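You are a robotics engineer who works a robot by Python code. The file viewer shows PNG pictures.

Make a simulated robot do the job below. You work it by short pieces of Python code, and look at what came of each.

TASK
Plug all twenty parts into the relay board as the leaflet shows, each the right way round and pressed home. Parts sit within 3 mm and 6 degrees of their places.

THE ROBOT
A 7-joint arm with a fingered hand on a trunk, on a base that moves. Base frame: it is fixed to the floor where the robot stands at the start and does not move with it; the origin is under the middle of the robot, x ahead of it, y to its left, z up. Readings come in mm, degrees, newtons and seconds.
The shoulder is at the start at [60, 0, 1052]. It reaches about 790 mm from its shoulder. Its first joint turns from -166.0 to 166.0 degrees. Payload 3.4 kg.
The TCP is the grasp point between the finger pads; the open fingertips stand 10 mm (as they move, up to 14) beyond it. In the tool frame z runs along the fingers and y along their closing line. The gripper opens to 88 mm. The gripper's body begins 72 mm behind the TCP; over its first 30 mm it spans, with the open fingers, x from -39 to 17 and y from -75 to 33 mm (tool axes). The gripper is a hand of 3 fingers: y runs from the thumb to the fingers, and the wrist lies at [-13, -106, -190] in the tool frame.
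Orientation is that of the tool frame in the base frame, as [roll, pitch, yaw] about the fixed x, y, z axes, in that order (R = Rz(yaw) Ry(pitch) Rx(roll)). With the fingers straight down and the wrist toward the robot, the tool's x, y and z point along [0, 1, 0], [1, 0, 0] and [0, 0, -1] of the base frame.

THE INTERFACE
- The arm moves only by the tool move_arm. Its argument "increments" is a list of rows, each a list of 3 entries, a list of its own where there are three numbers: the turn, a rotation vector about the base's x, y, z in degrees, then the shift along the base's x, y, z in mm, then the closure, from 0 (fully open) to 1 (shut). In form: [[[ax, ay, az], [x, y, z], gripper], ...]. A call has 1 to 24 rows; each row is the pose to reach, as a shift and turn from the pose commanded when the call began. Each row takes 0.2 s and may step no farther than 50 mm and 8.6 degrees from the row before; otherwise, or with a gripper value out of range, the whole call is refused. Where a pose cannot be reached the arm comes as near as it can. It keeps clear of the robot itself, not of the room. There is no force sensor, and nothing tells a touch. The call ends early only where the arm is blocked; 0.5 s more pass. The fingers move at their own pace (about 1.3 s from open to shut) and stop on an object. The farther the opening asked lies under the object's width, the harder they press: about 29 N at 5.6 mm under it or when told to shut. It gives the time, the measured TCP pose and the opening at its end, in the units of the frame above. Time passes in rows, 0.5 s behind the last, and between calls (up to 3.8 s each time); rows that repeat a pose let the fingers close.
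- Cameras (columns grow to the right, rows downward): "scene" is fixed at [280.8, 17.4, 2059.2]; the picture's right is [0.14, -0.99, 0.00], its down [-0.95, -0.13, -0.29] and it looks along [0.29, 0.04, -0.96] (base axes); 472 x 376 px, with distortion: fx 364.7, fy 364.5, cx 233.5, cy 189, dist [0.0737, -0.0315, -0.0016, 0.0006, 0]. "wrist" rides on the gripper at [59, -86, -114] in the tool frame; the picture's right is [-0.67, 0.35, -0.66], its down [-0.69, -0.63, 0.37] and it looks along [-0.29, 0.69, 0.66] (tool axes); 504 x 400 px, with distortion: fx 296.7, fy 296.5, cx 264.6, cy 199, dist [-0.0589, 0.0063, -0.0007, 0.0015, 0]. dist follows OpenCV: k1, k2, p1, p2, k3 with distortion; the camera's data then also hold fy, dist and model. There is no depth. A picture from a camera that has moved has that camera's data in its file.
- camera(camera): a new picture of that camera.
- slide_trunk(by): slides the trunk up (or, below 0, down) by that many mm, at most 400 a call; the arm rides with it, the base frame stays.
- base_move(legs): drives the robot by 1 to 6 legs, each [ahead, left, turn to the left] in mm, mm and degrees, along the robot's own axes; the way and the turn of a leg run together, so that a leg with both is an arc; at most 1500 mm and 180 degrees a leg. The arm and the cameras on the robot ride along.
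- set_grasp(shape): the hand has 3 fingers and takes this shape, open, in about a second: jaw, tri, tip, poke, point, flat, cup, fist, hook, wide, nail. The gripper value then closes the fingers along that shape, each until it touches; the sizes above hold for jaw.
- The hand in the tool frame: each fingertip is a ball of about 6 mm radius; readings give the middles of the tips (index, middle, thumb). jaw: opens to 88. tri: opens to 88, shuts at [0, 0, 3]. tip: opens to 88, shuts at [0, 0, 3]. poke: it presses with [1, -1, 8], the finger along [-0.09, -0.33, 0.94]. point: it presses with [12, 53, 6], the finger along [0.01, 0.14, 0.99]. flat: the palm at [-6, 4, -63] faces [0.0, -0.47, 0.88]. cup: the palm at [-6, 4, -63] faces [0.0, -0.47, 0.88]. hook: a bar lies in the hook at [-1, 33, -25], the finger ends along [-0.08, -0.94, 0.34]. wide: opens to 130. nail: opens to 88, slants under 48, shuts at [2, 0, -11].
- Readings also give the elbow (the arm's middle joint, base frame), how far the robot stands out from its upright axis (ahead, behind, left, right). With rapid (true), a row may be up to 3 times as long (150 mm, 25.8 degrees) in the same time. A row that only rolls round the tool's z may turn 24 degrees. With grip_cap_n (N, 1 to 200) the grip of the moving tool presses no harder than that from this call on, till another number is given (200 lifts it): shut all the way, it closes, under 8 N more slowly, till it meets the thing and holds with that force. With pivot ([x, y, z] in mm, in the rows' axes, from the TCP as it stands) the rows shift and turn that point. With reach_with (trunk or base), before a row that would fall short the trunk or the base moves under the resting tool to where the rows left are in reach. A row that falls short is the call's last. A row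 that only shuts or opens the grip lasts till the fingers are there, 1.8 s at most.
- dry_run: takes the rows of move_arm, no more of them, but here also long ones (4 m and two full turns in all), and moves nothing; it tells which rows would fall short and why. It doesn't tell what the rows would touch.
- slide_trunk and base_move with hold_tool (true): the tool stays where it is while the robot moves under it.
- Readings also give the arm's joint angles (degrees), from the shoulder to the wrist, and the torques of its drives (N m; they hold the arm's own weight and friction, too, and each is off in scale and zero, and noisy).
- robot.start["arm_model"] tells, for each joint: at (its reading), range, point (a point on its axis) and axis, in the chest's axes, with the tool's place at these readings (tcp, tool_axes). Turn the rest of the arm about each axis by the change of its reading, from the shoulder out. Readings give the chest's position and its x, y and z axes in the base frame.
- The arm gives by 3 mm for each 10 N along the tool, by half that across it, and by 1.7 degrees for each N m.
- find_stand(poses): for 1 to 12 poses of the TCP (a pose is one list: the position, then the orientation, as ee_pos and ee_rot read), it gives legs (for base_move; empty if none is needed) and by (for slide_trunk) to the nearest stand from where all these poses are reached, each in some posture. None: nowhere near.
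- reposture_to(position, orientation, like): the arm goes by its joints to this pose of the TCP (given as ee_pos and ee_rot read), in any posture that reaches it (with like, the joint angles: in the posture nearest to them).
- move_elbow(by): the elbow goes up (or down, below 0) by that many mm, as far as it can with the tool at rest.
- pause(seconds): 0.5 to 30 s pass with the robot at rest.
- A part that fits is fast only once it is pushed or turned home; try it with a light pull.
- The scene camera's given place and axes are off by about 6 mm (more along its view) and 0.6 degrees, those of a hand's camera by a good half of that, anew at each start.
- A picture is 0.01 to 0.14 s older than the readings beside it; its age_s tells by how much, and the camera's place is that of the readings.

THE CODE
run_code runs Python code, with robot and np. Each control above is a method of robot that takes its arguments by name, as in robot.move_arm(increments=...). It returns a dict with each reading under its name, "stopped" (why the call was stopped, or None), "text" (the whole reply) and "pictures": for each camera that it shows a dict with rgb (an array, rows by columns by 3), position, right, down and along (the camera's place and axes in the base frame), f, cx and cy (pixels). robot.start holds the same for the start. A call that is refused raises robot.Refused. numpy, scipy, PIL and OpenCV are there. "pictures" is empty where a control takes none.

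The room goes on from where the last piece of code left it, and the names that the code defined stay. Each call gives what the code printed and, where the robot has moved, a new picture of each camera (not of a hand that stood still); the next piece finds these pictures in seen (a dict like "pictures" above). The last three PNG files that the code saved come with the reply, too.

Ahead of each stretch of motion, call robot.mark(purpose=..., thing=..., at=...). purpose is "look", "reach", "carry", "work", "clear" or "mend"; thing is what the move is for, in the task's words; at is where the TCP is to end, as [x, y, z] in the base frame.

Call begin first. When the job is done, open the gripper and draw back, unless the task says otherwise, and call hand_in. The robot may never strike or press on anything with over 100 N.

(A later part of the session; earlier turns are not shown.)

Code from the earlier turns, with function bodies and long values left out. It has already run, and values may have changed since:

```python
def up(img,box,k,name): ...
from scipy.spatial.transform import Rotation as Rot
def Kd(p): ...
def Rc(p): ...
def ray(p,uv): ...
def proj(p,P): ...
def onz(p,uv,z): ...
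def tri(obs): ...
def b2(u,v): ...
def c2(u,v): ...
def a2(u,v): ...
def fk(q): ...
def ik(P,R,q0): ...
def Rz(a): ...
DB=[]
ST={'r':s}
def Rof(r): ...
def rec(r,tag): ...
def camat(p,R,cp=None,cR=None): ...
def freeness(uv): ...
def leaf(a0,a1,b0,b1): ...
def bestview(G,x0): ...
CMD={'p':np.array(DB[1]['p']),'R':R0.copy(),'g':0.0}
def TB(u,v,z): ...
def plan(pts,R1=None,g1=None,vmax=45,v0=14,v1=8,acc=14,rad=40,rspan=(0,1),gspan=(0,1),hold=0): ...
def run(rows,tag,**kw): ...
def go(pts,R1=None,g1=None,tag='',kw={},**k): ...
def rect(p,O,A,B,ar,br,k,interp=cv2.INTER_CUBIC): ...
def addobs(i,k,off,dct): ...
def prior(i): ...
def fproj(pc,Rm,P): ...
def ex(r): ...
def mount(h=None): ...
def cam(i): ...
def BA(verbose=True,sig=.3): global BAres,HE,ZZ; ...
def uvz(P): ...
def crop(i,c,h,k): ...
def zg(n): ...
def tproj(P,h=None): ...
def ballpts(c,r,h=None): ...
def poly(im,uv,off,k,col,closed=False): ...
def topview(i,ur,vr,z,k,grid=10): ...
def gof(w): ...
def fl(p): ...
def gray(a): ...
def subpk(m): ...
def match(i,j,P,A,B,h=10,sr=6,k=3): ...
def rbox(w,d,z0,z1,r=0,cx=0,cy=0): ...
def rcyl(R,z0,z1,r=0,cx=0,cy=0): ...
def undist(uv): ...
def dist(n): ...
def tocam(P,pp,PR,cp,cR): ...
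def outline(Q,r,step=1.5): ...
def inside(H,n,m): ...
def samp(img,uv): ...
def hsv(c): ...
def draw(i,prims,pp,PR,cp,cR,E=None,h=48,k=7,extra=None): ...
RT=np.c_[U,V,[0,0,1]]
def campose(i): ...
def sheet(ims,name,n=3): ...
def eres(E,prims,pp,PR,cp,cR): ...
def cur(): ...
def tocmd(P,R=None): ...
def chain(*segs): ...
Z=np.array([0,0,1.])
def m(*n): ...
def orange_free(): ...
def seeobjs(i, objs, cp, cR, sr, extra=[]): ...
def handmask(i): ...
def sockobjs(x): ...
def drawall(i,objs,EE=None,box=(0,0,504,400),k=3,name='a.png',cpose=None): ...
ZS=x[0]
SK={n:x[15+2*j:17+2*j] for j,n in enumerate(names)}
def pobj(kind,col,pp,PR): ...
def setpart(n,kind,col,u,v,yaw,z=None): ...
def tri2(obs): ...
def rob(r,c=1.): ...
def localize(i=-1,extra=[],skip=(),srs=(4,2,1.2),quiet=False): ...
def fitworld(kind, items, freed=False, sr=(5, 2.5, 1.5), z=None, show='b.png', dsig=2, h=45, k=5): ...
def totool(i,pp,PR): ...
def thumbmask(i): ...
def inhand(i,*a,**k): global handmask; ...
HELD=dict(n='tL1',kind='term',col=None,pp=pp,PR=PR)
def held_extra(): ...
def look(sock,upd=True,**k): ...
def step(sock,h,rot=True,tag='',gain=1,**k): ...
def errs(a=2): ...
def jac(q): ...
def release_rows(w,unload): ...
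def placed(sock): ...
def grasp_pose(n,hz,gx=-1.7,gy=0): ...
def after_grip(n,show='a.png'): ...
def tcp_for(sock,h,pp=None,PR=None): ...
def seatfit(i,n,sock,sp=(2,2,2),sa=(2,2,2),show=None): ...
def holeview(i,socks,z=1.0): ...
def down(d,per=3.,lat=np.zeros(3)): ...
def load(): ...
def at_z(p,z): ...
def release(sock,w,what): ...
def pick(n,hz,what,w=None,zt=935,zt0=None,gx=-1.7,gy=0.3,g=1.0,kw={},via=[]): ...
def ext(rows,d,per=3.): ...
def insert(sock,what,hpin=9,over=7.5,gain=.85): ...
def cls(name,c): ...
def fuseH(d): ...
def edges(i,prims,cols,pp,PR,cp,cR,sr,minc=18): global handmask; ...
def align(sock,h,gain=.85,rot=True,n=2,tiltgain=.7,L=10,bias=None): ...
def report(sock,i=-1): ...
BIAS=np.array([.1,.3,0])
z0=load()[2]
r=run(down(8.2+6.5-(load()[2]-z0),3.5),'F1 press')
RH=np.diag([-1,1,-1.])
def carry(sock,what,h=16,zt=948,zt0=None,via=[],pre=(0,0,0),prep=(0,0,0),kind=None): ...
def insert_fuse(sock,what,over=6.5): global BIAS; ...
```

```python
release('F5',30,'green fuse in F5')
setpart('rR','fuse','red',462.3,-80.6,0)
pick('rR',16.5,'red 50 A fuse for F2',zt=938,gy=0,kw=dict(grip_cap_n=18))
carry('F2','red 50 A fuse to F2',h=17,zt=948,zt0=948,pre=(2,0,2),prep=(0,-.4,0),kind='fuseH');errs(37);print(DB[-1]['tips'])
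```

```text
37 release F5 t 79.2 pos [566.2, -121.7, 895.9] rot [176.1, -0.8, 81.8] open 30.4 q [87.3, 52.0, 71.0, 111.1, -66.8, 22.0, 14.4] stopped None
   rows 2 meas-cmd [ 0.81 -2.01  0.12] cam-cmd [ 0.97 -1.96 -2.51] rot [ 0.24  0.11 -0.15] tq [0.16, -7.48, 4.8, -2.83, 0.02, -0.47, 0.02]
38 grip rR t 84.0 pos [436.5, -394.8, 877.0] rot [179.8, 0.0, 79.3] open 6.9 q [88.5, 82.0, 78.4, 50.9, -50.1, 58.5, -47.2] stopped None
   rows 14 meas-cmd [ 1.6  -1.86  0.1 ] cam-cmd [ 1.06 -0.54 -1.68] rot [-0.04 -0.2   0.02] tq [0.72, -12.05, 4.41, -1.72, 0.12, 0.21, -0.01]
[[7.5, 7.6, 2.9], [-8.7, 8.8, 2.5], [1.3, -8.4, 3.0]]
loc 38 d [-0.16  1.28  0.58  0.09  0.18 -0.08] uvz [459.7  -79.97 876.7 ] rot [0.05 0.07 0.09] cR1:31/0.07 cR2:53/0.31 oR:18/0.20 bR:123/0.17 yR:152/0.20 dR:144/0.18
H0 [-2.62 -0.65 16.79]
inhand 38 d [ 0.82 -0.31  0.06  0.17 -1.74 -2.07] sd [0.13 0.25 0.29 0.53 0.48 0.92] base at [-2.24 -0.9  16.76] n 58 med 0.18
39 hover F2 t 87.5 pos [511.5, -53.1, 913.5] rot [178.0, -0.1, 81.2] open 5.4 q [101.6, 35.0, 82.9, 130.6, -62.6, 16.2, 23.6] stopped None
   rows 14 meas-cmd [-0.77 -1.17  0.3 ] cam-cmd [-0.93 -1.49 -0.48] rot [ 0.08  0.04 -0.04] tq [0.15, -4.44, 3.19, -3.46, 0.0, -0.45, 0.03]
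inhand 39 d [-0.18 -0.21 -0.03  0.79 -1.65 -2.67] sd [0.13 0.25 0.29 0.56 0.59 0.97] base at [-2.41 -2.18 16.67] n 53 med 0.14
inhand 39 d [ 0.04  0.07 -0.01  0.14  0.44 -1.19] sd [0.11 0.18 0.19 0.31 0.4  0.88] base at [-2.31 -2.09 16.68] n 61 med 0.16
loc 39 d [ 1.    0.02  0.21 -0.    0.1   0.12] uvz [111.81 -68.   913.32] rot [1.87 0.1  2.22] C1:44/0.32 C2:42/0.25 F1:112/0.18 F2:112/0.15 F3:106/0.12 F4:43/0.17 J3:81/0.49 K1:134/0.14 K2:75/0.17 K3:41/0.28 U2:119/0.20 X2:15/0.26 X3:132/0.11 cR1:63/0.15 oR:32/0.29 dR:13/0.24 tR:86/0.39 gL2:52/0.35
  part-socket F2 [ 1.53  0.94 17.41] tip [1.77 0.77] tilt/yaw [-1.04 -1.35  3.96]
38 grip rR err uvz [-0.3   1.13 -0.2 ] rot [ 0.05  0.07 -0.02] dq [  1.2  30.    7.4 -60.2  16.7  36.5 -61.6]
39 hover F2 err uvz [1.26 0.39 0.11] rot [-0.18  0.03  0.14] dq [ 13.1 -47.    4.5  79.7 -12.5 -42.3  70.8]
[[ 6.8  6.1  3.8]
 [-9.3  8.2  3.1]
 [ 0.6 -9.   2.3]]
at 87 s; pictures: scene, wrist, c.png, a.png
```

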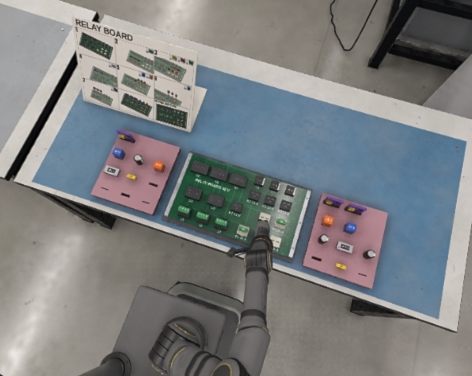

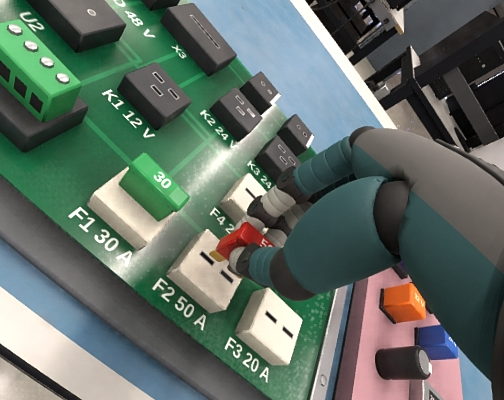

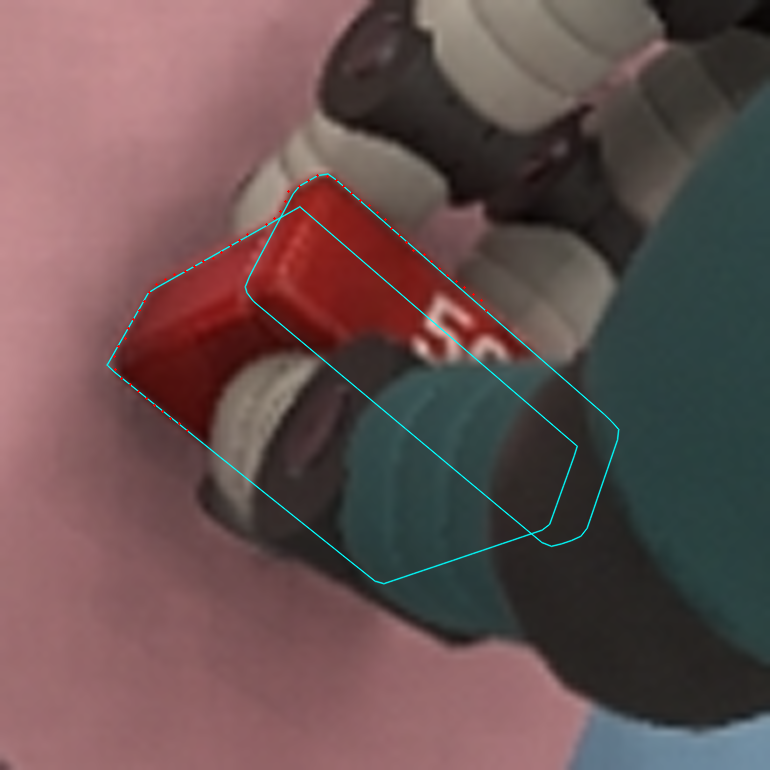

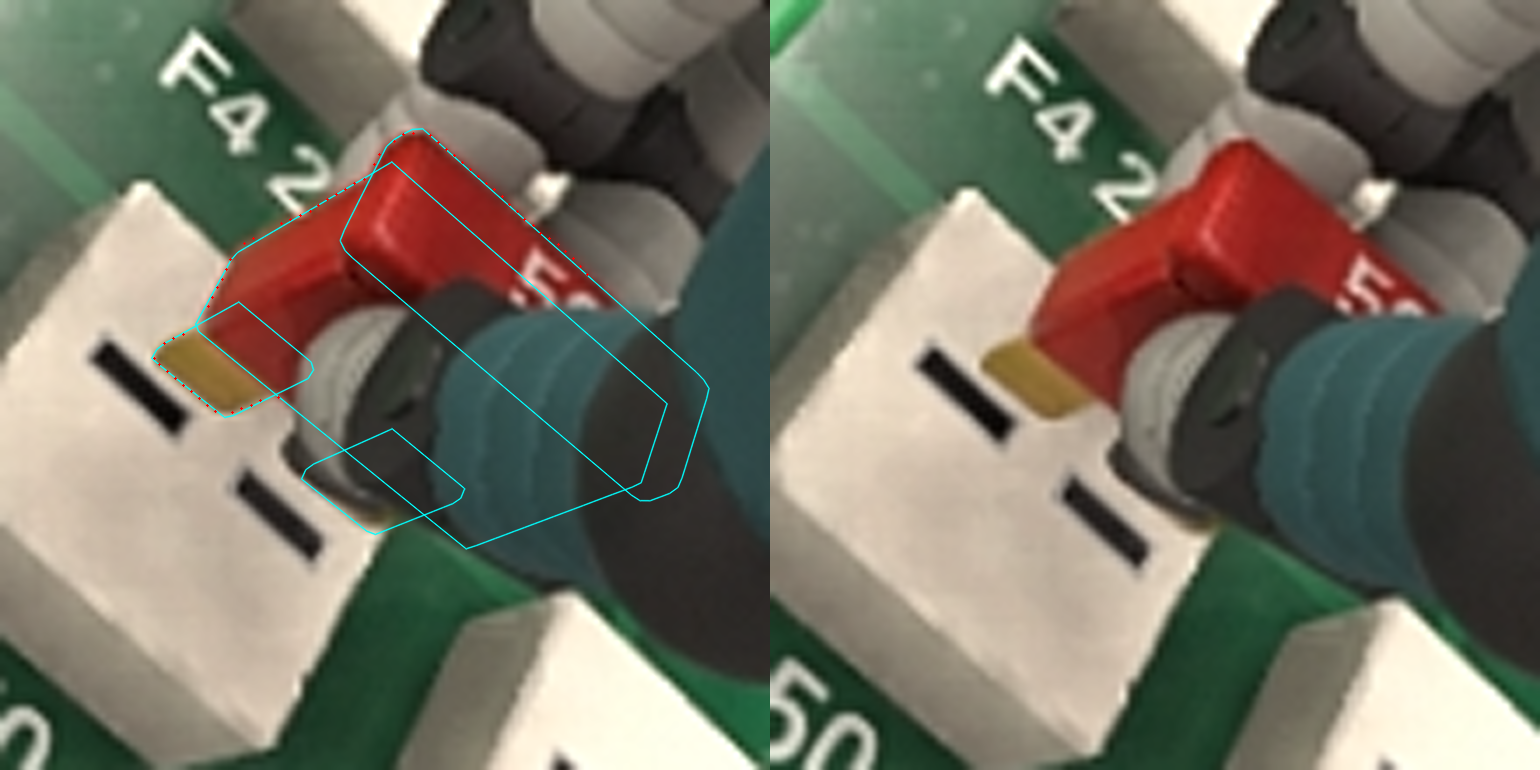

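```python
print(insert_fuse('F2','press red fuse home in F2'))
```

```text
40 F2 align t 88.7 pos [510.3, -52.3, 909.7] rot [177.3, -0.9, 77.1] open 5.7 q [99.4, 27.7, 79.2, 132.5, -62.9, 9.9, 31.4] stopped None
   rows 2 meas-cmd [-1.73 -1.13  0.56] cam-cmd [ 0.24 -2.07 -1.22] rot [-0.06  0.09 -0.19] tq [0.55, -3.98, 2.86, -3.41, 0.03, -0.45, 0.02]
inhand 40 d [ 0.32 -0.01  0.02 -0.05 -0.53  0.71] sd [0.11 0.17 0.19 0.3  0.33 0.59] base at [-2.09 -2.13 16.68] n 61 med 0.18
loc 40 d [ 0.49  1.44  0.17 -0.01  0.08  0.1 ] uvz [110.05 -68.99 908.98] rot [ 2.67  0.79 -1.84] C1:45/0.26 C2:44/0.21 C3:13/0.16 F1:122/0.29 F2:101/0.16 F3:84/0.19 F4:47/0.18 J3:78/0.48 K1:143/0.12 K2:75/0.17 K3:49/0.23 U2:120/0.18 X2:10/0.40 X3:122/0.13 cR1:59/0.13 oR:13/0.21 dR:31/0.26 tR:78/0.43 gL2:57/0.35
  part-socket F2 [-0.78 -0.   13.03] tip [-0.6  -0.05] tilt/yaw [-0.26 -1.06 -0.83]
41 F2 enter t 89.7 pos [511.4, -51.9, 904.1] rot [177.0, -1.4, 78.0] open 6.1 q [97.8, 28.8, 77.0, 132.3, -63.7, 8.9, 30.8] stopped None
   rows 3 meas-cmd [-0.78 -0.06  0.87] cam-cmd [ 0.02 -0.66  0.4 ] rot [-0.03 -0.12 -0.12] tq [-0.55, -3.93, 2.12, -2.94, 0.04, -0.3, 0.08]
inhand 41 d [ 0.01  0.09 -0.06  0.86 -1.1  -0.34] sd [0.15 0.27 0.33 0.7  0.65 0.82] base at [-2.36 -2.23 16.54] n 43 med 0.16
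loc 41 d [0.93 0.87 0.19 0.01 0.07 0.15] uvz [109.87 -68.05 904.05] rot [ 3.    1.31 -0.98] C1:45/0.29 C2:43/0.29 C3:8/0.26 F1:122/0.24 F2:80/0.18 F3:86/0.15 F4:46/0.15 J3:82/0.46 K1:138/0.15 K2:76/0.28 K3:47/0.25 U2:110/0.18 X2:9/0.34 X3:121/0.18 cR1:55/0.17 oR:17/0.29 dR:23/0.21 tR:85/0.43 gL2:58/0.32
  part-socket F2 [-0.81  0.95  8.2 ] tip [-0.52  0.82] tilt/yaw [-0.78 -1.66  0.35]
[-0.61  0.44  0.82]
42 F2 press t 91.0 pos [512.9, -52.4, 895.1] rot [176.8, -1.3, 78.1] open 6.4 q [92.0, 26.0, 69.9, 132.5, -65.2, 4.6, 33.5] stopped None
   rows 4 meas-cmd [ 0.72 -0.56  5.59] cam-cmd [ 0.3  -0.87  3.51] rot [-0.17 -0.3  -0.03] tq [-0.86, -2.74, 0.07, 0.57, -0.04, 0.77, -0.04]
inhand 42 d [-0.56  0.34 -0.92 -0.04 -0.19  0.3 ] sd [0.25 0.47 0.6  0.72 0.85 0.87] base at [-2.96 -1.9  15.62] n 38 med 0.09
loc 42 d [-0.04  0.97  0.02 -0.06  0.01  0.11] uvz [110.14 -68.08 894.08] rot [ 3.2   1.16 -0.96] C1:45/0.32 C2:43/0.27 C3:11/0.34 F1:129/0.24 F2:94/0.14 F3:85/0.09 F4:42/0.22 J3:84/0.47 K1:148/0.14 K2:74/0.21 K3:38/0.17 U2:76/0.19 X3:108/0.19 cR1:46/0.19 tR:80/0.42 gL2:63/0.42
  part-socket F2 [ 0.12  1.26 -0.84] tip [0.47 1.16] tilt/yaw [-0.56 -1.99  0.05]
[-0.34  0.42  4.57] [[6.8, 6.1, 3.8], [-9.0, 7.7, 1.7], [1.4, -9.4, 1.1]]
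True
at 91 s; pictures: scene, wrist, b.png, a.png
```

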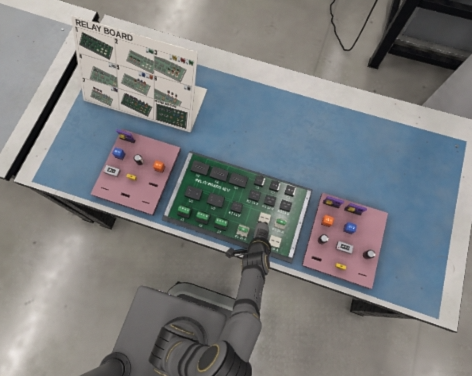

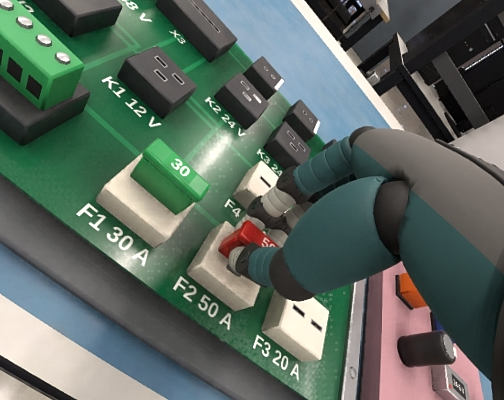

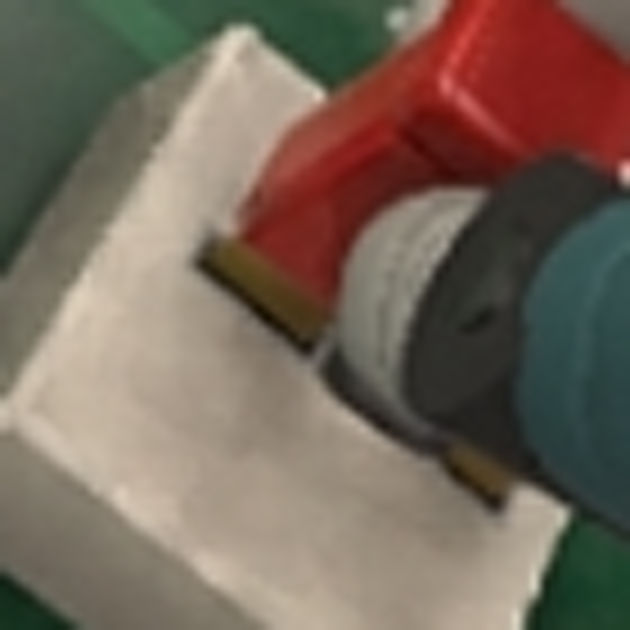

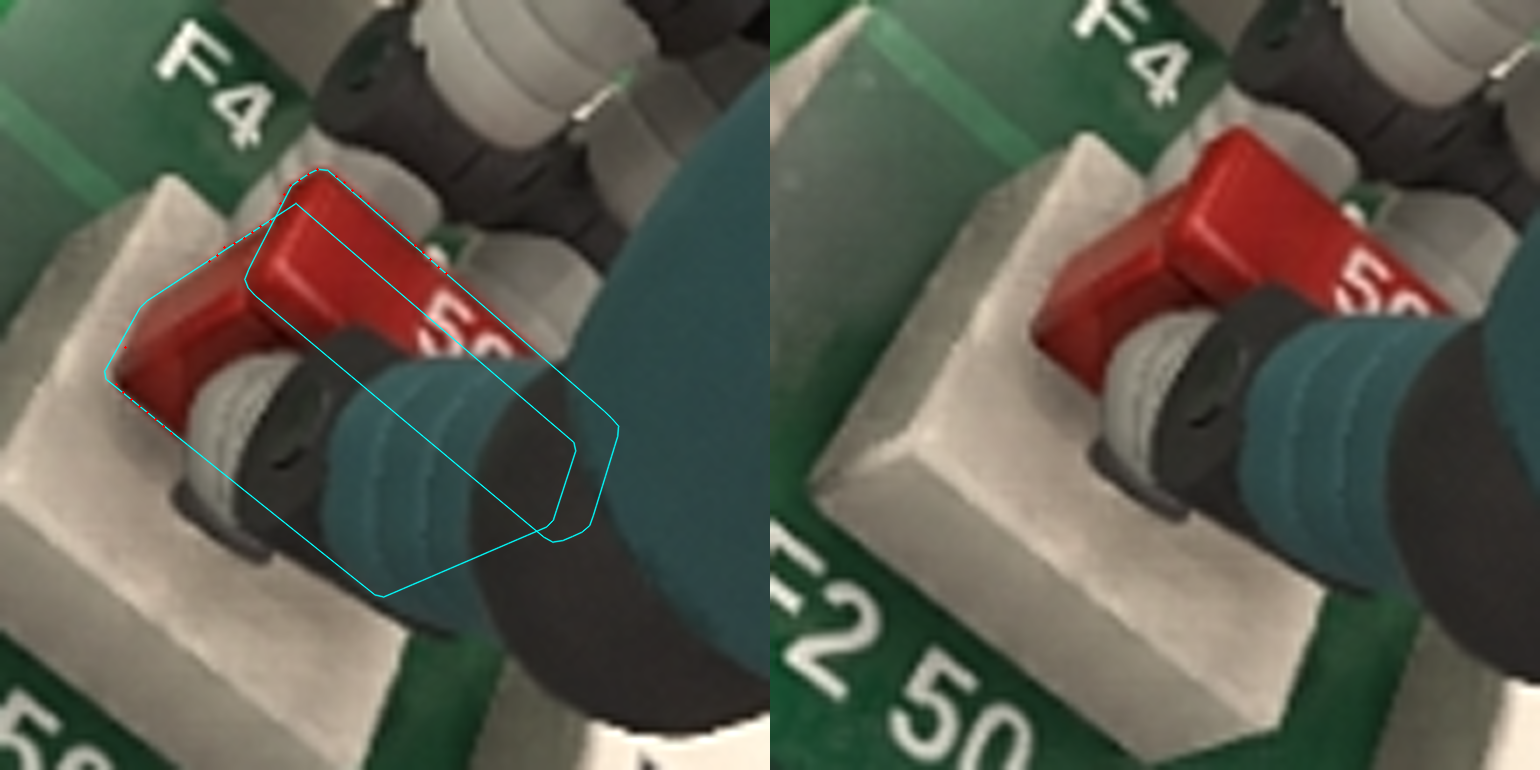

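```python
release('F2',30,'red fuse in F2')
setpart('yR','fuse','yellow',387.3,-80.6,0)
pick('yR',16.5,'yellow 20 A fuse for F3',zt=938,gy=0,gx=-1.2,kw=dict(grip_cap_n=21))
carry('F3','yellow 20 A fuse to F3',h=17,zt=946,zt0=940,pre=(2.5,-.5,0),prep=(0,-.4,0),kind='fuseH');errs(43);print(DB[-1]['tips'])
ims=[seatfit(-1,'rR','F2',sp=(2,2,.05),sa=(2,2,2)),seatfit(39,'gL2','F1',sp=(2,2,.05),sa=(2,2,2))];sheet(ims,'b.png')
```

```text
43 release F2 t 92.5 pos [512.5, -52.1, 894.9] rot [177.0, -1.3, 78.1] open 30.8 q [93.2, 26.4, 71.2, 132.7, -64.9, 5.3, 33.0] stopped None
   rows 2 meas-cmd [ 0.32 -0.26  0.12] cam-cmd [ 0.25 -0.78 -1.73] rot [-0.13 -0.1  -0.02] tq [0.17, -4.05, 2.36, -3.6, 0.03, -0.39, 0.02]
44 grip yR t 97.0 pos [450.1, -321.9, 875.8] rot [179.7, -0.1, 79.2] open 7.1 q [100.1, 75.9, 77.6, 80.5, -55.4, 46.9, -30.8] stopped None
   rows 13 meas-cmd [ 1.36 -2.16 -1.1 ] cam-cmd [ 1.13 -0.19 -2.55] rot [ 0.04 -0.31 -0.08] tq [0.77, -9.93, 5.13, -1.53, 0.12, 0.31, 0.01]
[[7.5, 6.2, 2.6], [-8.8, 6.7, 4.3], [1.2, -9.0, 1.2]]
loc 44 d [ 0.15  0.48 -0.13 -0.    0.01 -0.02] uvz [385.92 -79.6  874.95] rot [0.32 0.08 0.05] cR1:85/0.19 oR:72/0.13 bR:72/0.31 dR:64/0.29
H0 [-1.4  -1.09 15.04]
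inhand 44 d [ 0.21 -1.1   0.19 -4.79  0.1   0.35] sd [0.13 0.25 0.29 0.5  0.49 0.91] base at [-1.17 -1.18 15.28] n 57 med 0.22
45 hover F3 t 99.7 pos [504.3, -108.8, 912.3] rot [177.2, -0.5, 79.3] open 5.0 q [104.6, 45.1, 81.0, 124.6, -63.7, 21.2, 14.8] stopped None
   rows 11 meas-cmd [ 1.23 -1.99  0.77] cam-cmd [ 1.15 -2.27 -0.  ] rot [-0.08  0.03  0.08] tq [-0.28, -5.61, 3.99, -2.87, -0.05, -0.5, 0.06]
inhand 45 d [-0.41  0.06  0.04 -2.   -0.02  0.82] sd [0.14 0.26 0.29 0.79 0.57 0.93] base at [-1.68 -2.66 15.16] n 50 med 0.18
inhand 45 d [-0.05  0.03  0.01 -0.4  -0.05  0.27] sd [0.1  0.17 0.19 0.29 0.37 0.84] base at [-1.72 -2.55 15.19] n 66 med 0.09
loc 45 d [ 0.14  1.32 -0.71  0.05  0.07  0.08] uvz [166.73 -65.79 911.2 ] rot [2.72 0.54 0.27] C1:56/0.13 C2:47/0.14 C3:43/0.15 F1:65/0.11 F2:118/0.19 F3:70/0.15 F4:87/0.20 F5:29/0.18 K1:124/0.17 K2:74/0.22 K3:74/0.21 K4:39/0.26 X3:45/0.26 cR1:87/0.28 bR:13/0.45 dR:92/0.16 gL2:79/0.14 rR:39/0.33
  part-socket F3 [ 0.69  2.81 16.73] tip [0.7  3.21] tilt/yaw [ 2.3  -0.06 -0.88]
44 grip yR err uvz [ 0.42  1.5  -1.95] rot [ 0.32  0.08 -0.06] dq [  6.9  49.5   6.4 -52.2   9.5  41.6 -63.8]
45 hover F3 err uvz [ 0.55  1.45 -0.33] rot [-0.09 -0.04  0.24] dq [  4.5 -30.8   3.4  44.1  -8.3 -25.7  45.6]
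[[  5.7   5.6   3.1]
 [-10.2   6.    3.4]
 [ -0.5  -9.1   0.9]]
seat rR F2 [-0.    0.26  0.02] [-0.4  -1.99 -0.25]
seat gL2 F1 [0.05 0.02 0.02] [0.67 0.37 0.4 ]
at 100 s; pictures: scene, wrist, c.png, a.png, b.png
```

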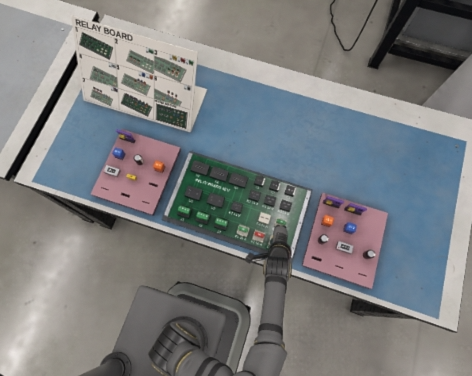

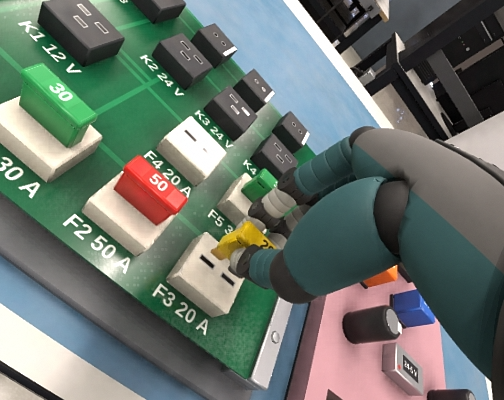

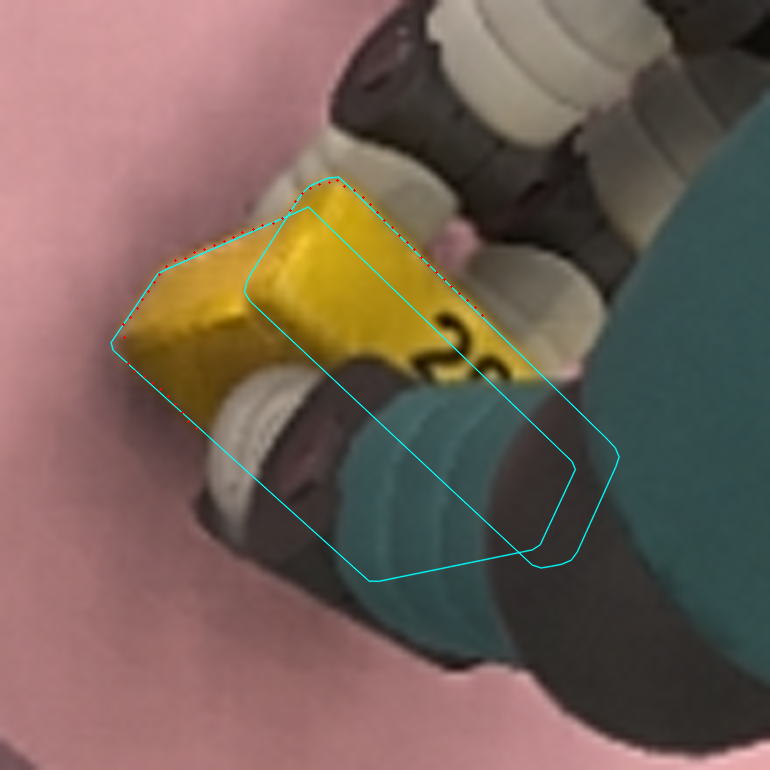

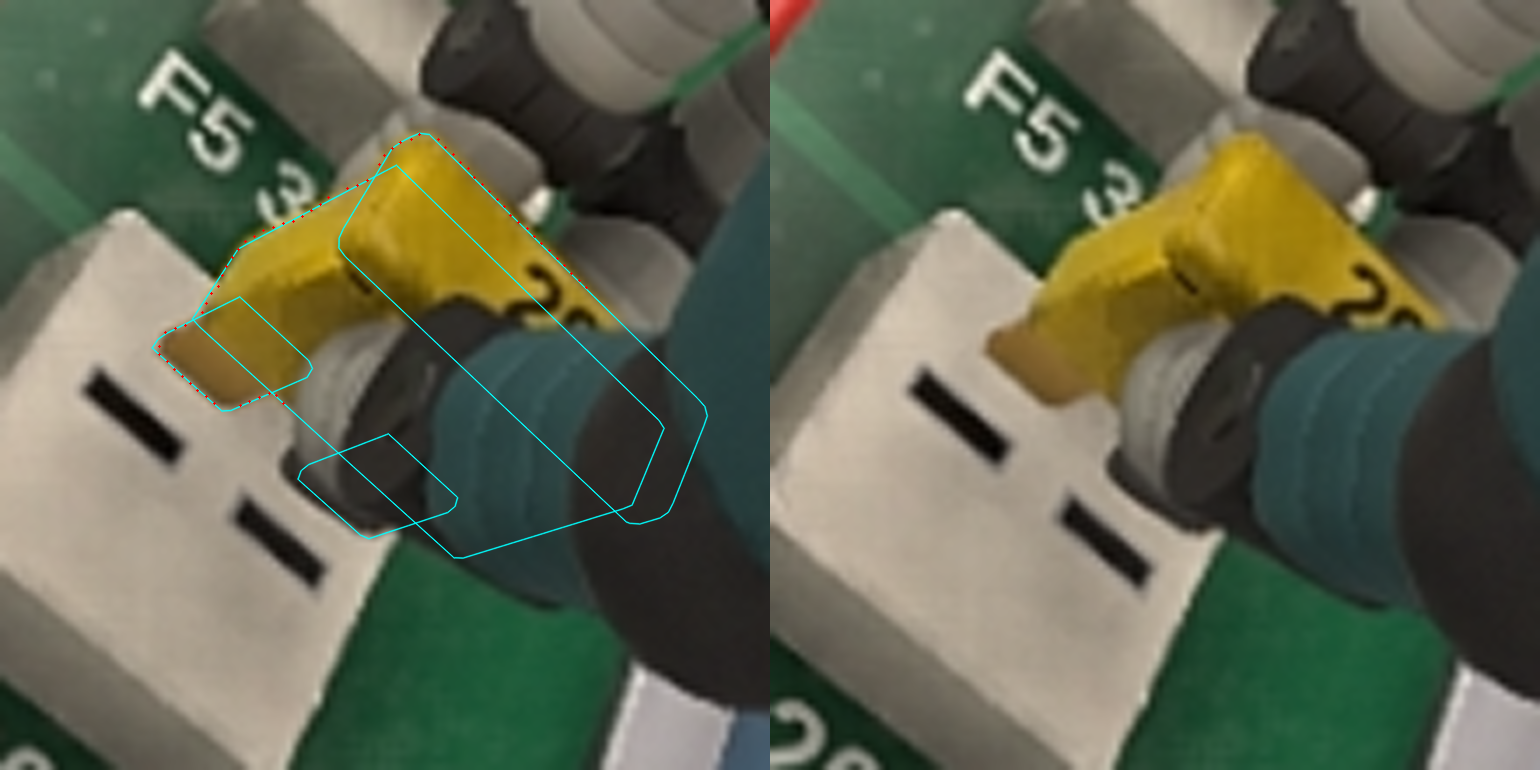

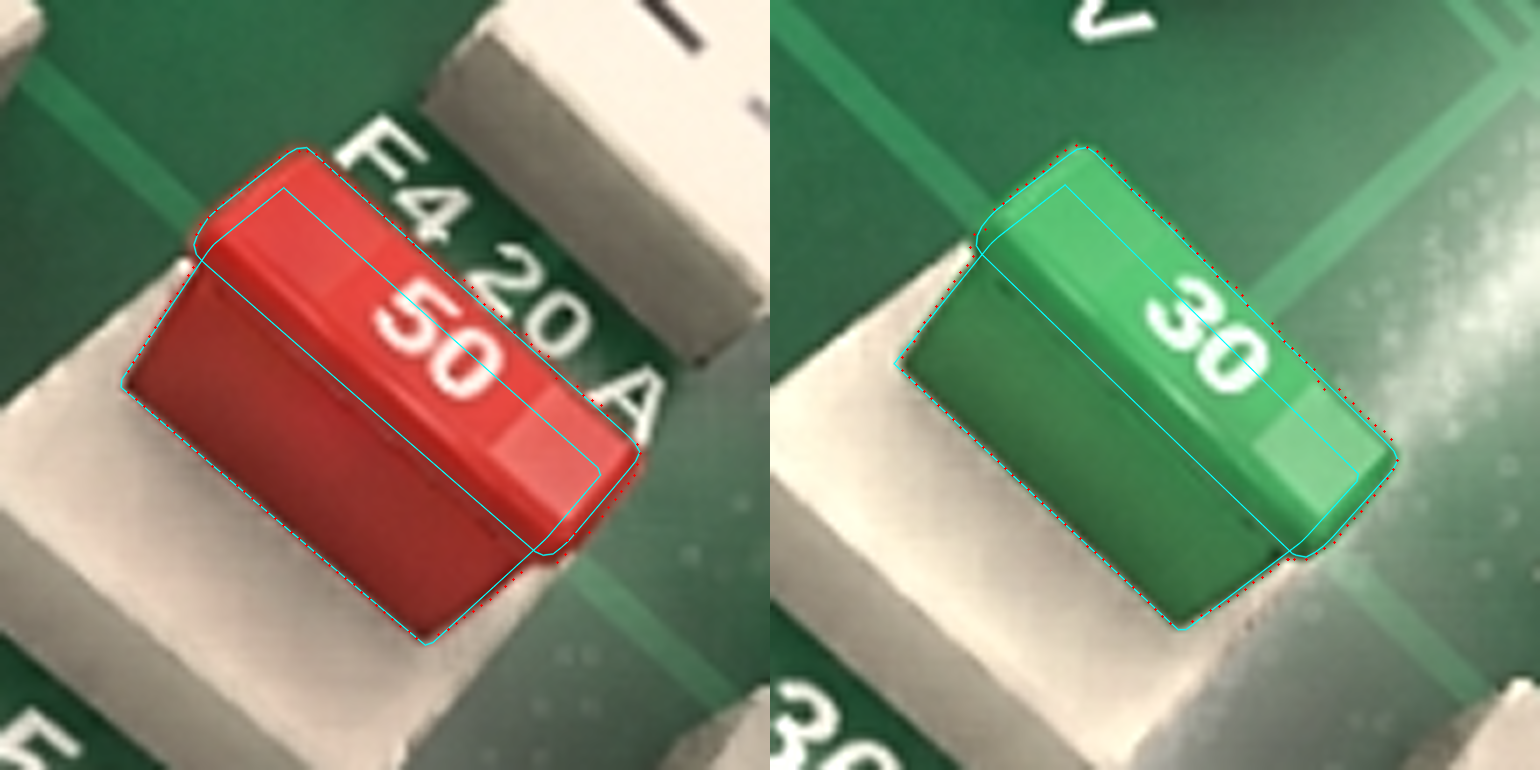

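```python
print(insert_fuse('F3','press yellow fuse home in F3',over=7))
```

```text
46 F3 align t 100.5 pos [502.3, -107.5, 907.8] rot [178.8, -0.8, 79.9] open 5.0 q [103.8, 46.3, 80.9, 123.8, -62.8, 23.5, 13.2] stopped None
   rows 2 meas-cmd [ 0.47 -1.39 -0.24] cam-cmd [ 0.47 -0.01 -0.18] rot [ 0.16 -0.02 -0.18] tq [-0.16, -5.03, 4.55, -3.26, 0.09, -0.38, -0.01]
inhand 46 d [ 0.09 -0.06  0.01  0.31  0.06  0.09] sd [0.11 0.17 0.19 0.28 0.35 0.72] base at [-1.62 -2.69 15.18] n 65 med 0.12
loc 46 d [ 0.52  0.93 -0.24  0.05  0.05  0.12] uvz [165.32 -67.66 907.59] rot [1.14 0.84 0.9 ] C1:55/0.09 C2:45/0.12 C3:42/0.15 F1:87/0.10 F2:118/0.20 F3:110/0.16 F4:122/0.18 F5:30/0.23 K1:125/0.17 K2:74/0.17 K3:70/0.18 K4:35/0.31 X3:42/0.23 cR1:87/0.28 dR:75/0.16 gL2:85/0.21 rR:29/0.51
  part-socket F3 [-0.89  0.4  13.18] tip [-0.93  0.47] tilt/yaw [ 0.4   0.28 -0.33]
47 F3 enter t 101.6 pos [503.2, -106.5, 902.5] rot [178.7, -0.8, 80.5] open 5.1 q [103.2, 46.9, 79.7, 123.7, -63.3, 22.9, 12.7] stopped None
   rows 3 meas-cmd [1.4  0.22 0.55] cam-cmd [ 0.58 -0.28 -0.64] rot [ 0.23 -0.29  0.09] tq [0.31, -5.0, 2.86, -2.15, -0.06, -0.01, -0.04]
inhand 47 d [-0.21  0.21 -0.13 -0.04 -0.6   0.06] sd [0.14 0.26 0.33 0.53 0.5  0.74] base at [-1.95 -2.46 15.03] n 58 med 0.14
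loc 47 d [-0.31  0.03  0.66  0.06  0.13  0.05] uvz [166.21 -67.84 902.57] rot [1.18 0.87 1.37] C1:56/0.14 C2:45/0.13 C3:44/0.18 F1:93/0.12 F2:121/0.15 F3:76/0.17 F4:112/0.16 F5:29/0.20 J3:20/0.32 K1:98/0.18 K2:75/0.19 K3:73/0.19 K4:31/0.23 X3:36/0.21 cR1:88/0.26 dR:63/0.18 gL2:87/0.16 rR:42/0.48
  part-socket F3 [0.36 0.47 8.3 ] tip [0.41 0.56] tilt/yaw [ 0.49 -0.3   0.08]
[-0.12  0.67  0.61]
48 F3 press t 103.2 pos [503.2, -108.2, 893.4] rot [178.7, -0.7, 80.5] open 5.3 q [101.1, 46.3, 76.7, 123.7, -64.9, 20.6, 14.0] stopped None
   rows 5 meas-cmd [ 1.4  -1.48  5.69] cam-cmd [ 0.99 -0.13  3.5 ] rot [ 0.13 -0.28  0.09] tq [0.22, -4.88, -0.51, 0.08, -0.21, 1.17, -0.07]
inhand 48 d [-0.83 -0.32 -0.33  0.38 -0.87 -0.25] sd [0.24 0.46 0.61 0.67 0.57 0.8 ] base at [-2.98 -2.86 14.65] n 54 med 0.19
loc 48 d [0.49 1.12 0.25 0.03 0.09 0.09] uvz [165.71 -66.91 892.56] rot [1.28 0.74 1.46] C1:55/0.10 C2:45/0.11 C3:41/0.16 F1:102/0.09 F2:129/0.17 F3:108/0.17 F4:139/0.20 F5:33/0.20 J3:13/0.34 K1:94/0.18 K2:83/0.19 K3:79/0.20 K4:33/0.22 X3:18/0.26 cR1:75/0.23 dR:51/0.16 gL2:96/0.17 rR:27/0.47
  part-socket F3 [ 0.93  1.06 -1.35] tip [1.16 1.1 ] tilt/yaw [ 0.24 -1.31  0.4 ]
[-0.63  1.6   4.84] [[6.2, 5.3, 1.6], [-12.2, 5.5, 1.5], [0.7, -11.8, 1.7]]
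True
at 103 s; pictures: scene, wrist, b.png, a.png
```

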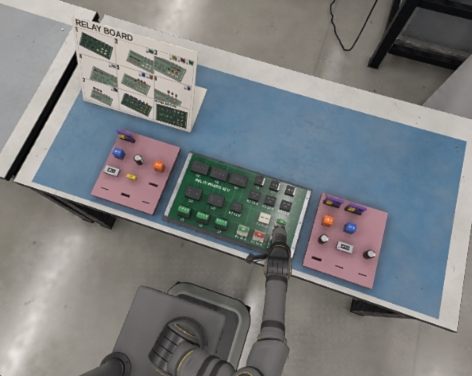

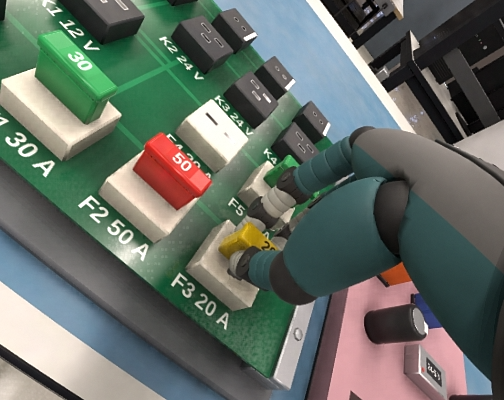

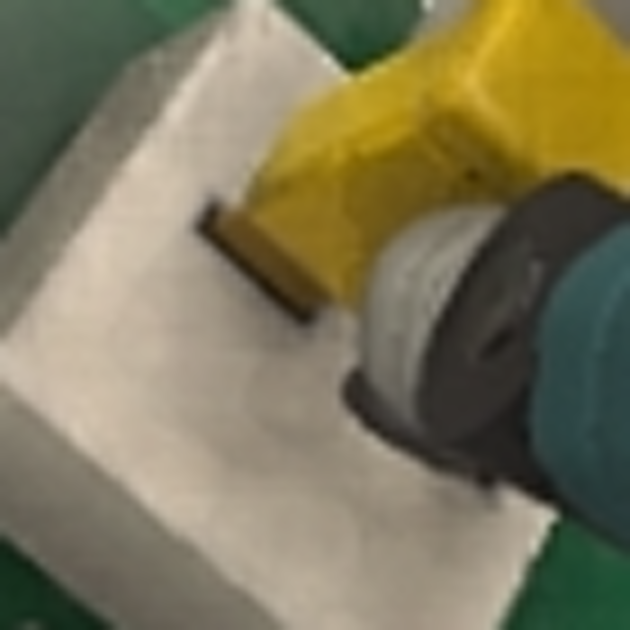

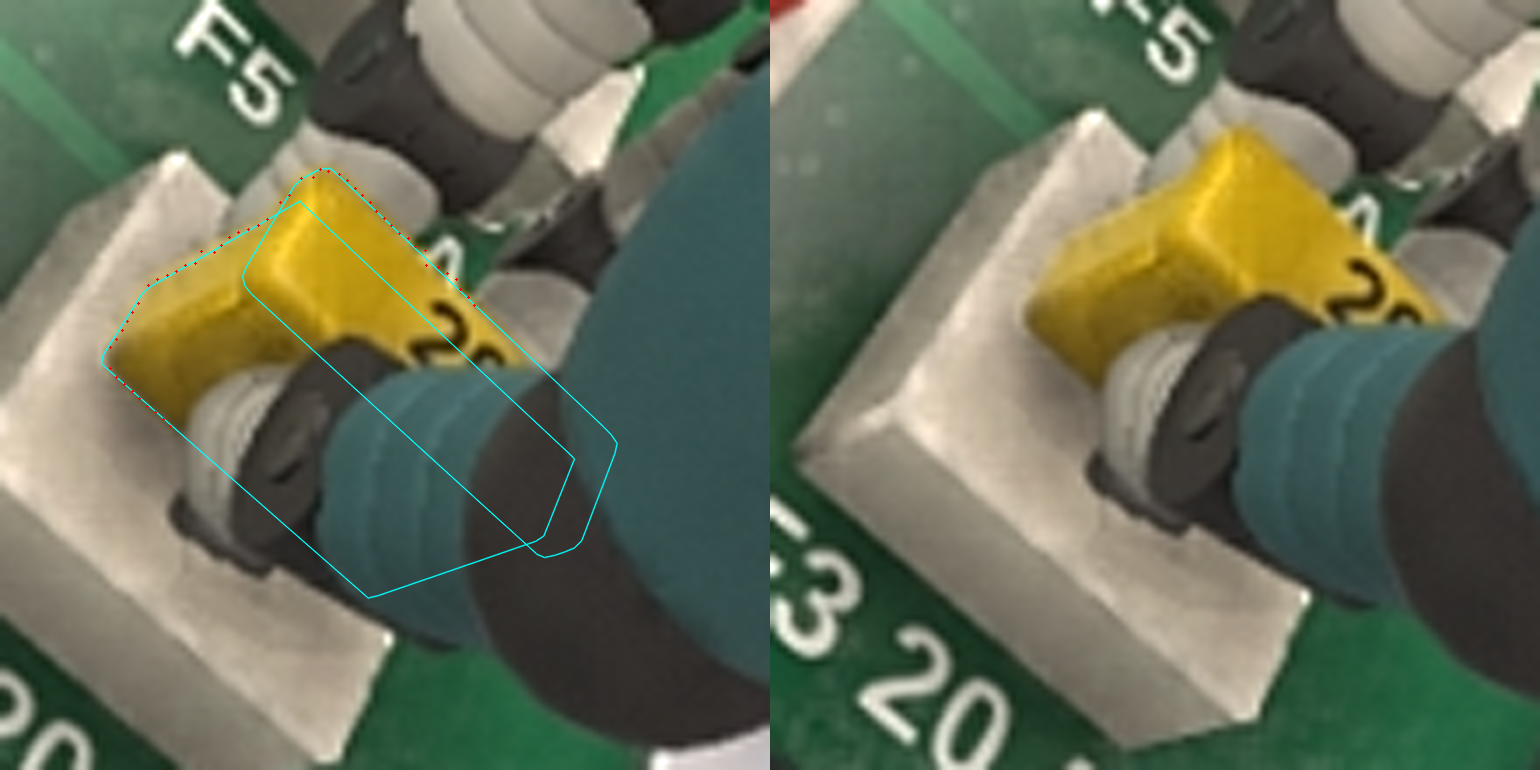

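```python
_report=report
def report(sock,i=-1):
    e,a=_report(sock,i);cp,_=campose(i%len(DB));d=RT.T@(TB(*SK[sock],ZS+8)-cp);d/=np.linalg.norm(d)
    t=-(e[:2]@d[:2])/(d[:2]@d[:2]);ST['hray']=e[2]+t*d[2];print('   h if centred %.2f'%ST['hray']);return e,a
release('F3',30,'yellow fuse in F3')
setpart('yL','fuse','yellow',-361.9,-14.4,0)
OFF=RT@np.array([.6,1.4,-.7])
pick('yL',16.8,'yellow 20 A fuse for F4',zt=940,gy=-.5,gx=-1.2,kw=dict(grip_cap_n=23))
carry('F4','yellow 20 A fuse to F4',h=17,zt=946,zt0=946,pre=(1.5,-.5,0.5),prep=(0,-.4,0),kind='fuseH');errs(49);print(DB[-1]['tips'])
```

```text
49 release F3 t 104.7 pos [502.1, -109.2, 892.1] rot [178.8, -0.8, 80.4] open 30.9 q [101.6, 46.4, 76.9, 124.0, -64.7, 20.7, 13.7] stopped None
   rows 2 meas-cmd [ 0.3  -2.48 -1.16] cam-cmd [-0.22 -0.78 -1.76] rot [ 0.24 -0.19 -0.01] tq [0.14, -5.77, 4.25, -2.95, 0.03, -0.44, 0.03]
50 grip yL t 111.3 pos [653.8, 403.1, 877.2] rot [179.8, 0.1, 79.3] open 3.4 q [-14.0, 54.1, 48.9, 82.6, -85.9, 57.6, 93.0] stopped None
   rows 19 meas-cmd [ 1.31 -1.12 -0.2 ] cam-cmd [ 0.86 -1.28 -0.56] rot [-0.14 -0.18  0.02] tq [-0.16, -11.14, 3.88, -2.93, -0.04, 0.14, 0.03]
[[2.4, 9.0, 3.2], [-8.3, 7.6, 3.8], [0.6, -6.9, 2.1]]
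loc 50 d [ 0.92  0.85 -1.13 -0.05  0.1   0.01] uvz [-363.73  -13.27  875.89] rot [ 0.1  -0.16  0.22] U1:18/0.08 cL:44/0.34 bL:149/0.24 dL:229/0.10
H0 [-1.79 -1.16 15.99]
inhand 50 d [-0.59  0.95 -0.06 -1.02  0.53  2.74] sd [0.14 0.27 0.29 0.59 0.56 1.04] base at [-2.2  -0.06 15.97] n 56 med 0.25
51 hover F4 t 116.0 pos [575.0, -64.5, 912.7] rot [178.3, -0.3, 79.6] open 3.3 q [80.4, 37.9, 69.2, 116.8, -64.1, 19.6, 28.6] stopped None
   rows 16 meas-cmd [ 1.45 -1.55  0.39] cam-cmd [ 0.95 -0.82 -1.54] rot [-0.05 -0.1  -0.28] tq [-0.19, -5.72, 3.38, -3.86, -0.08, -0.3, 0.05]
inhand 51 d [ 1.45 -0.34  0.1  -0.05  1.37  0.68] sd [0.52 0.31 0.29 0.89 1.33 1.34] base at [-0.67 -1.3  16.07] n 19 med 0.23
inhand 51 d [ 0.22 -0.04  0.02  0.1   0.25  0.17] sd [0.35 0.23 0.19 0.79 0.89 1.25] base at [-0.39 -1.37 16.09] n 13 med 0.23
loc 51 d [ 0.06  1.23  0.85 -0.07  0.1  -0.09] uvz [109.72  -4.9  912.59] rot [1.59 0.2  0.44] C1:79/0.22 C2:80/0.18 F1:126/0.29 F2:70/0.16 F3:15/0.24 F4:69/0.41 F5:56/0.30 K1:188/0.28 K2:128/0.23 K3:62/0.31 U2:80/0.23 X2:38/0.16 X3:153/0.15 oR:65/0.17 bR:14/0.07 gL2:13/0.72 gL1:36/0.45 rR:11/0.93
  part-socket F4 [-2.59  1.59 17.3 ] tip [-2.86  1.58] tilt/yaw [-0.07  1.51 -1.08]
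   h if centred 17.18
50 grip yL err uvz [-0.03  2.03 -1.51] rot [ 0.1  -0.16  0.11] dq [-115.6    7.7  -28.   -41.4  -21.2   36.9   79.3]
51 hover F4 err uvz [-0.28  1.23  0.28] rot [-0.   -0.13 -0.27] dq [ 94.4 -16.2  20.3  34.2  21.8 -38.  -64.4]
[[  3.2  -3.9  -2.5]
 [ -3.7   8.4   2.6]
 [-14.7   2.1  -3.7]]
at 116 s; pictures: scene, wrist, c.png, a.png
```

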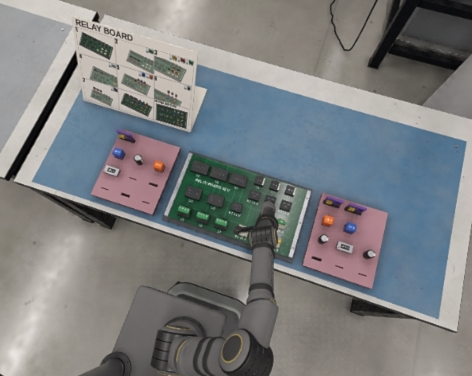

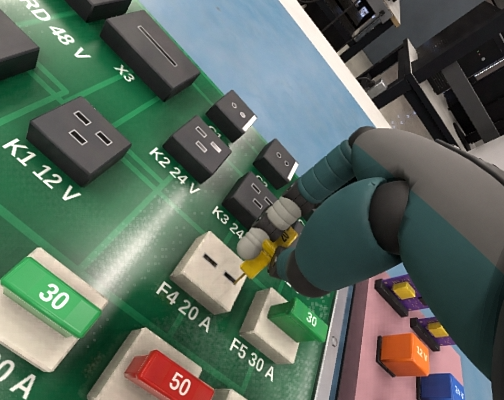

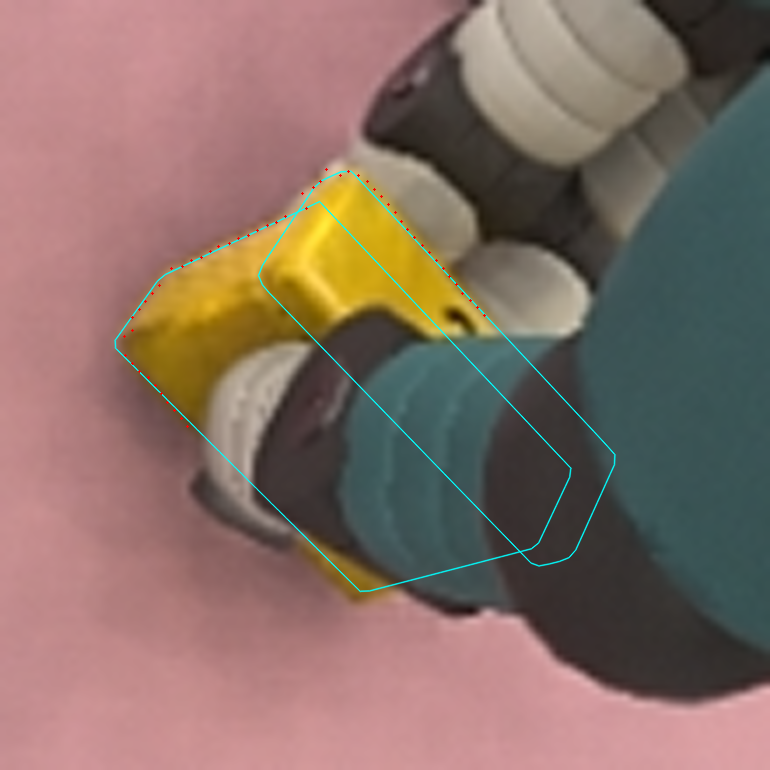

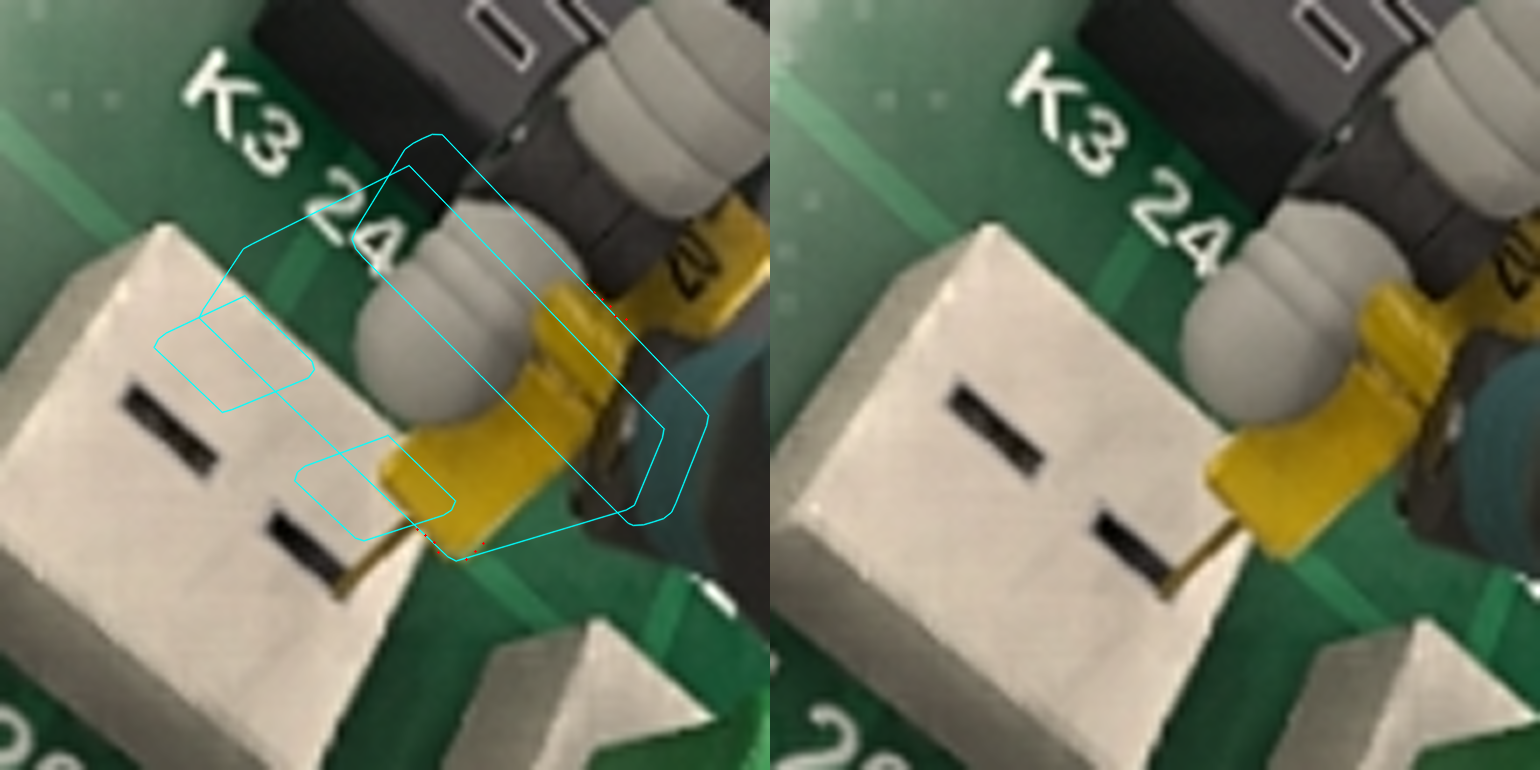

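```python
print(ST['r']['text'])
ims=[robot.camera(camera='wrist')['pictures']['wrist']['rgb'] for k in range(4)]
up(np.mean(ims,0).astype('u1'),(220,205,320,305),13,'a.png')
```

```text
time_s: 116.0
ee_pos: [575.0, -64.5, 912.7]
ee_rot: [178.3, -0.3, 79.6]
opening: 3.3
shape: jaw
fingertips: [[3.2, -3.9, -2.5], [-3.7, 8.4, 2.6], [-14.7, 2.1, -3.7]]
joint angles: [80.4, 37.9, 69.2, 116.8, -64.1, 19.6, 28.6]
joint torques: [-0.19, -5.72, 3.38, -3.86, -0.08, -0.3, 0.05]
elbow: [186.6, -37.0, 1250.5]
joints allow a turn about the tool's z of: [180.0, -170.0]
trunk travel left (down, up): [-525.0, 65.0]
robot x, y, heading: [102.0, 144.4, -10.7]
stands out: [545.0, 273.0, 269.0, 274.0]
chest position: [102.0, 143.8, 1051.5]
chest axes: [[0.9829, -0.1843, 0.0004], [0.1843, 0.9829, -0.0001], [-0.0003, 0.0002, 1.0]]
at 116 s; pictures: a.png
```

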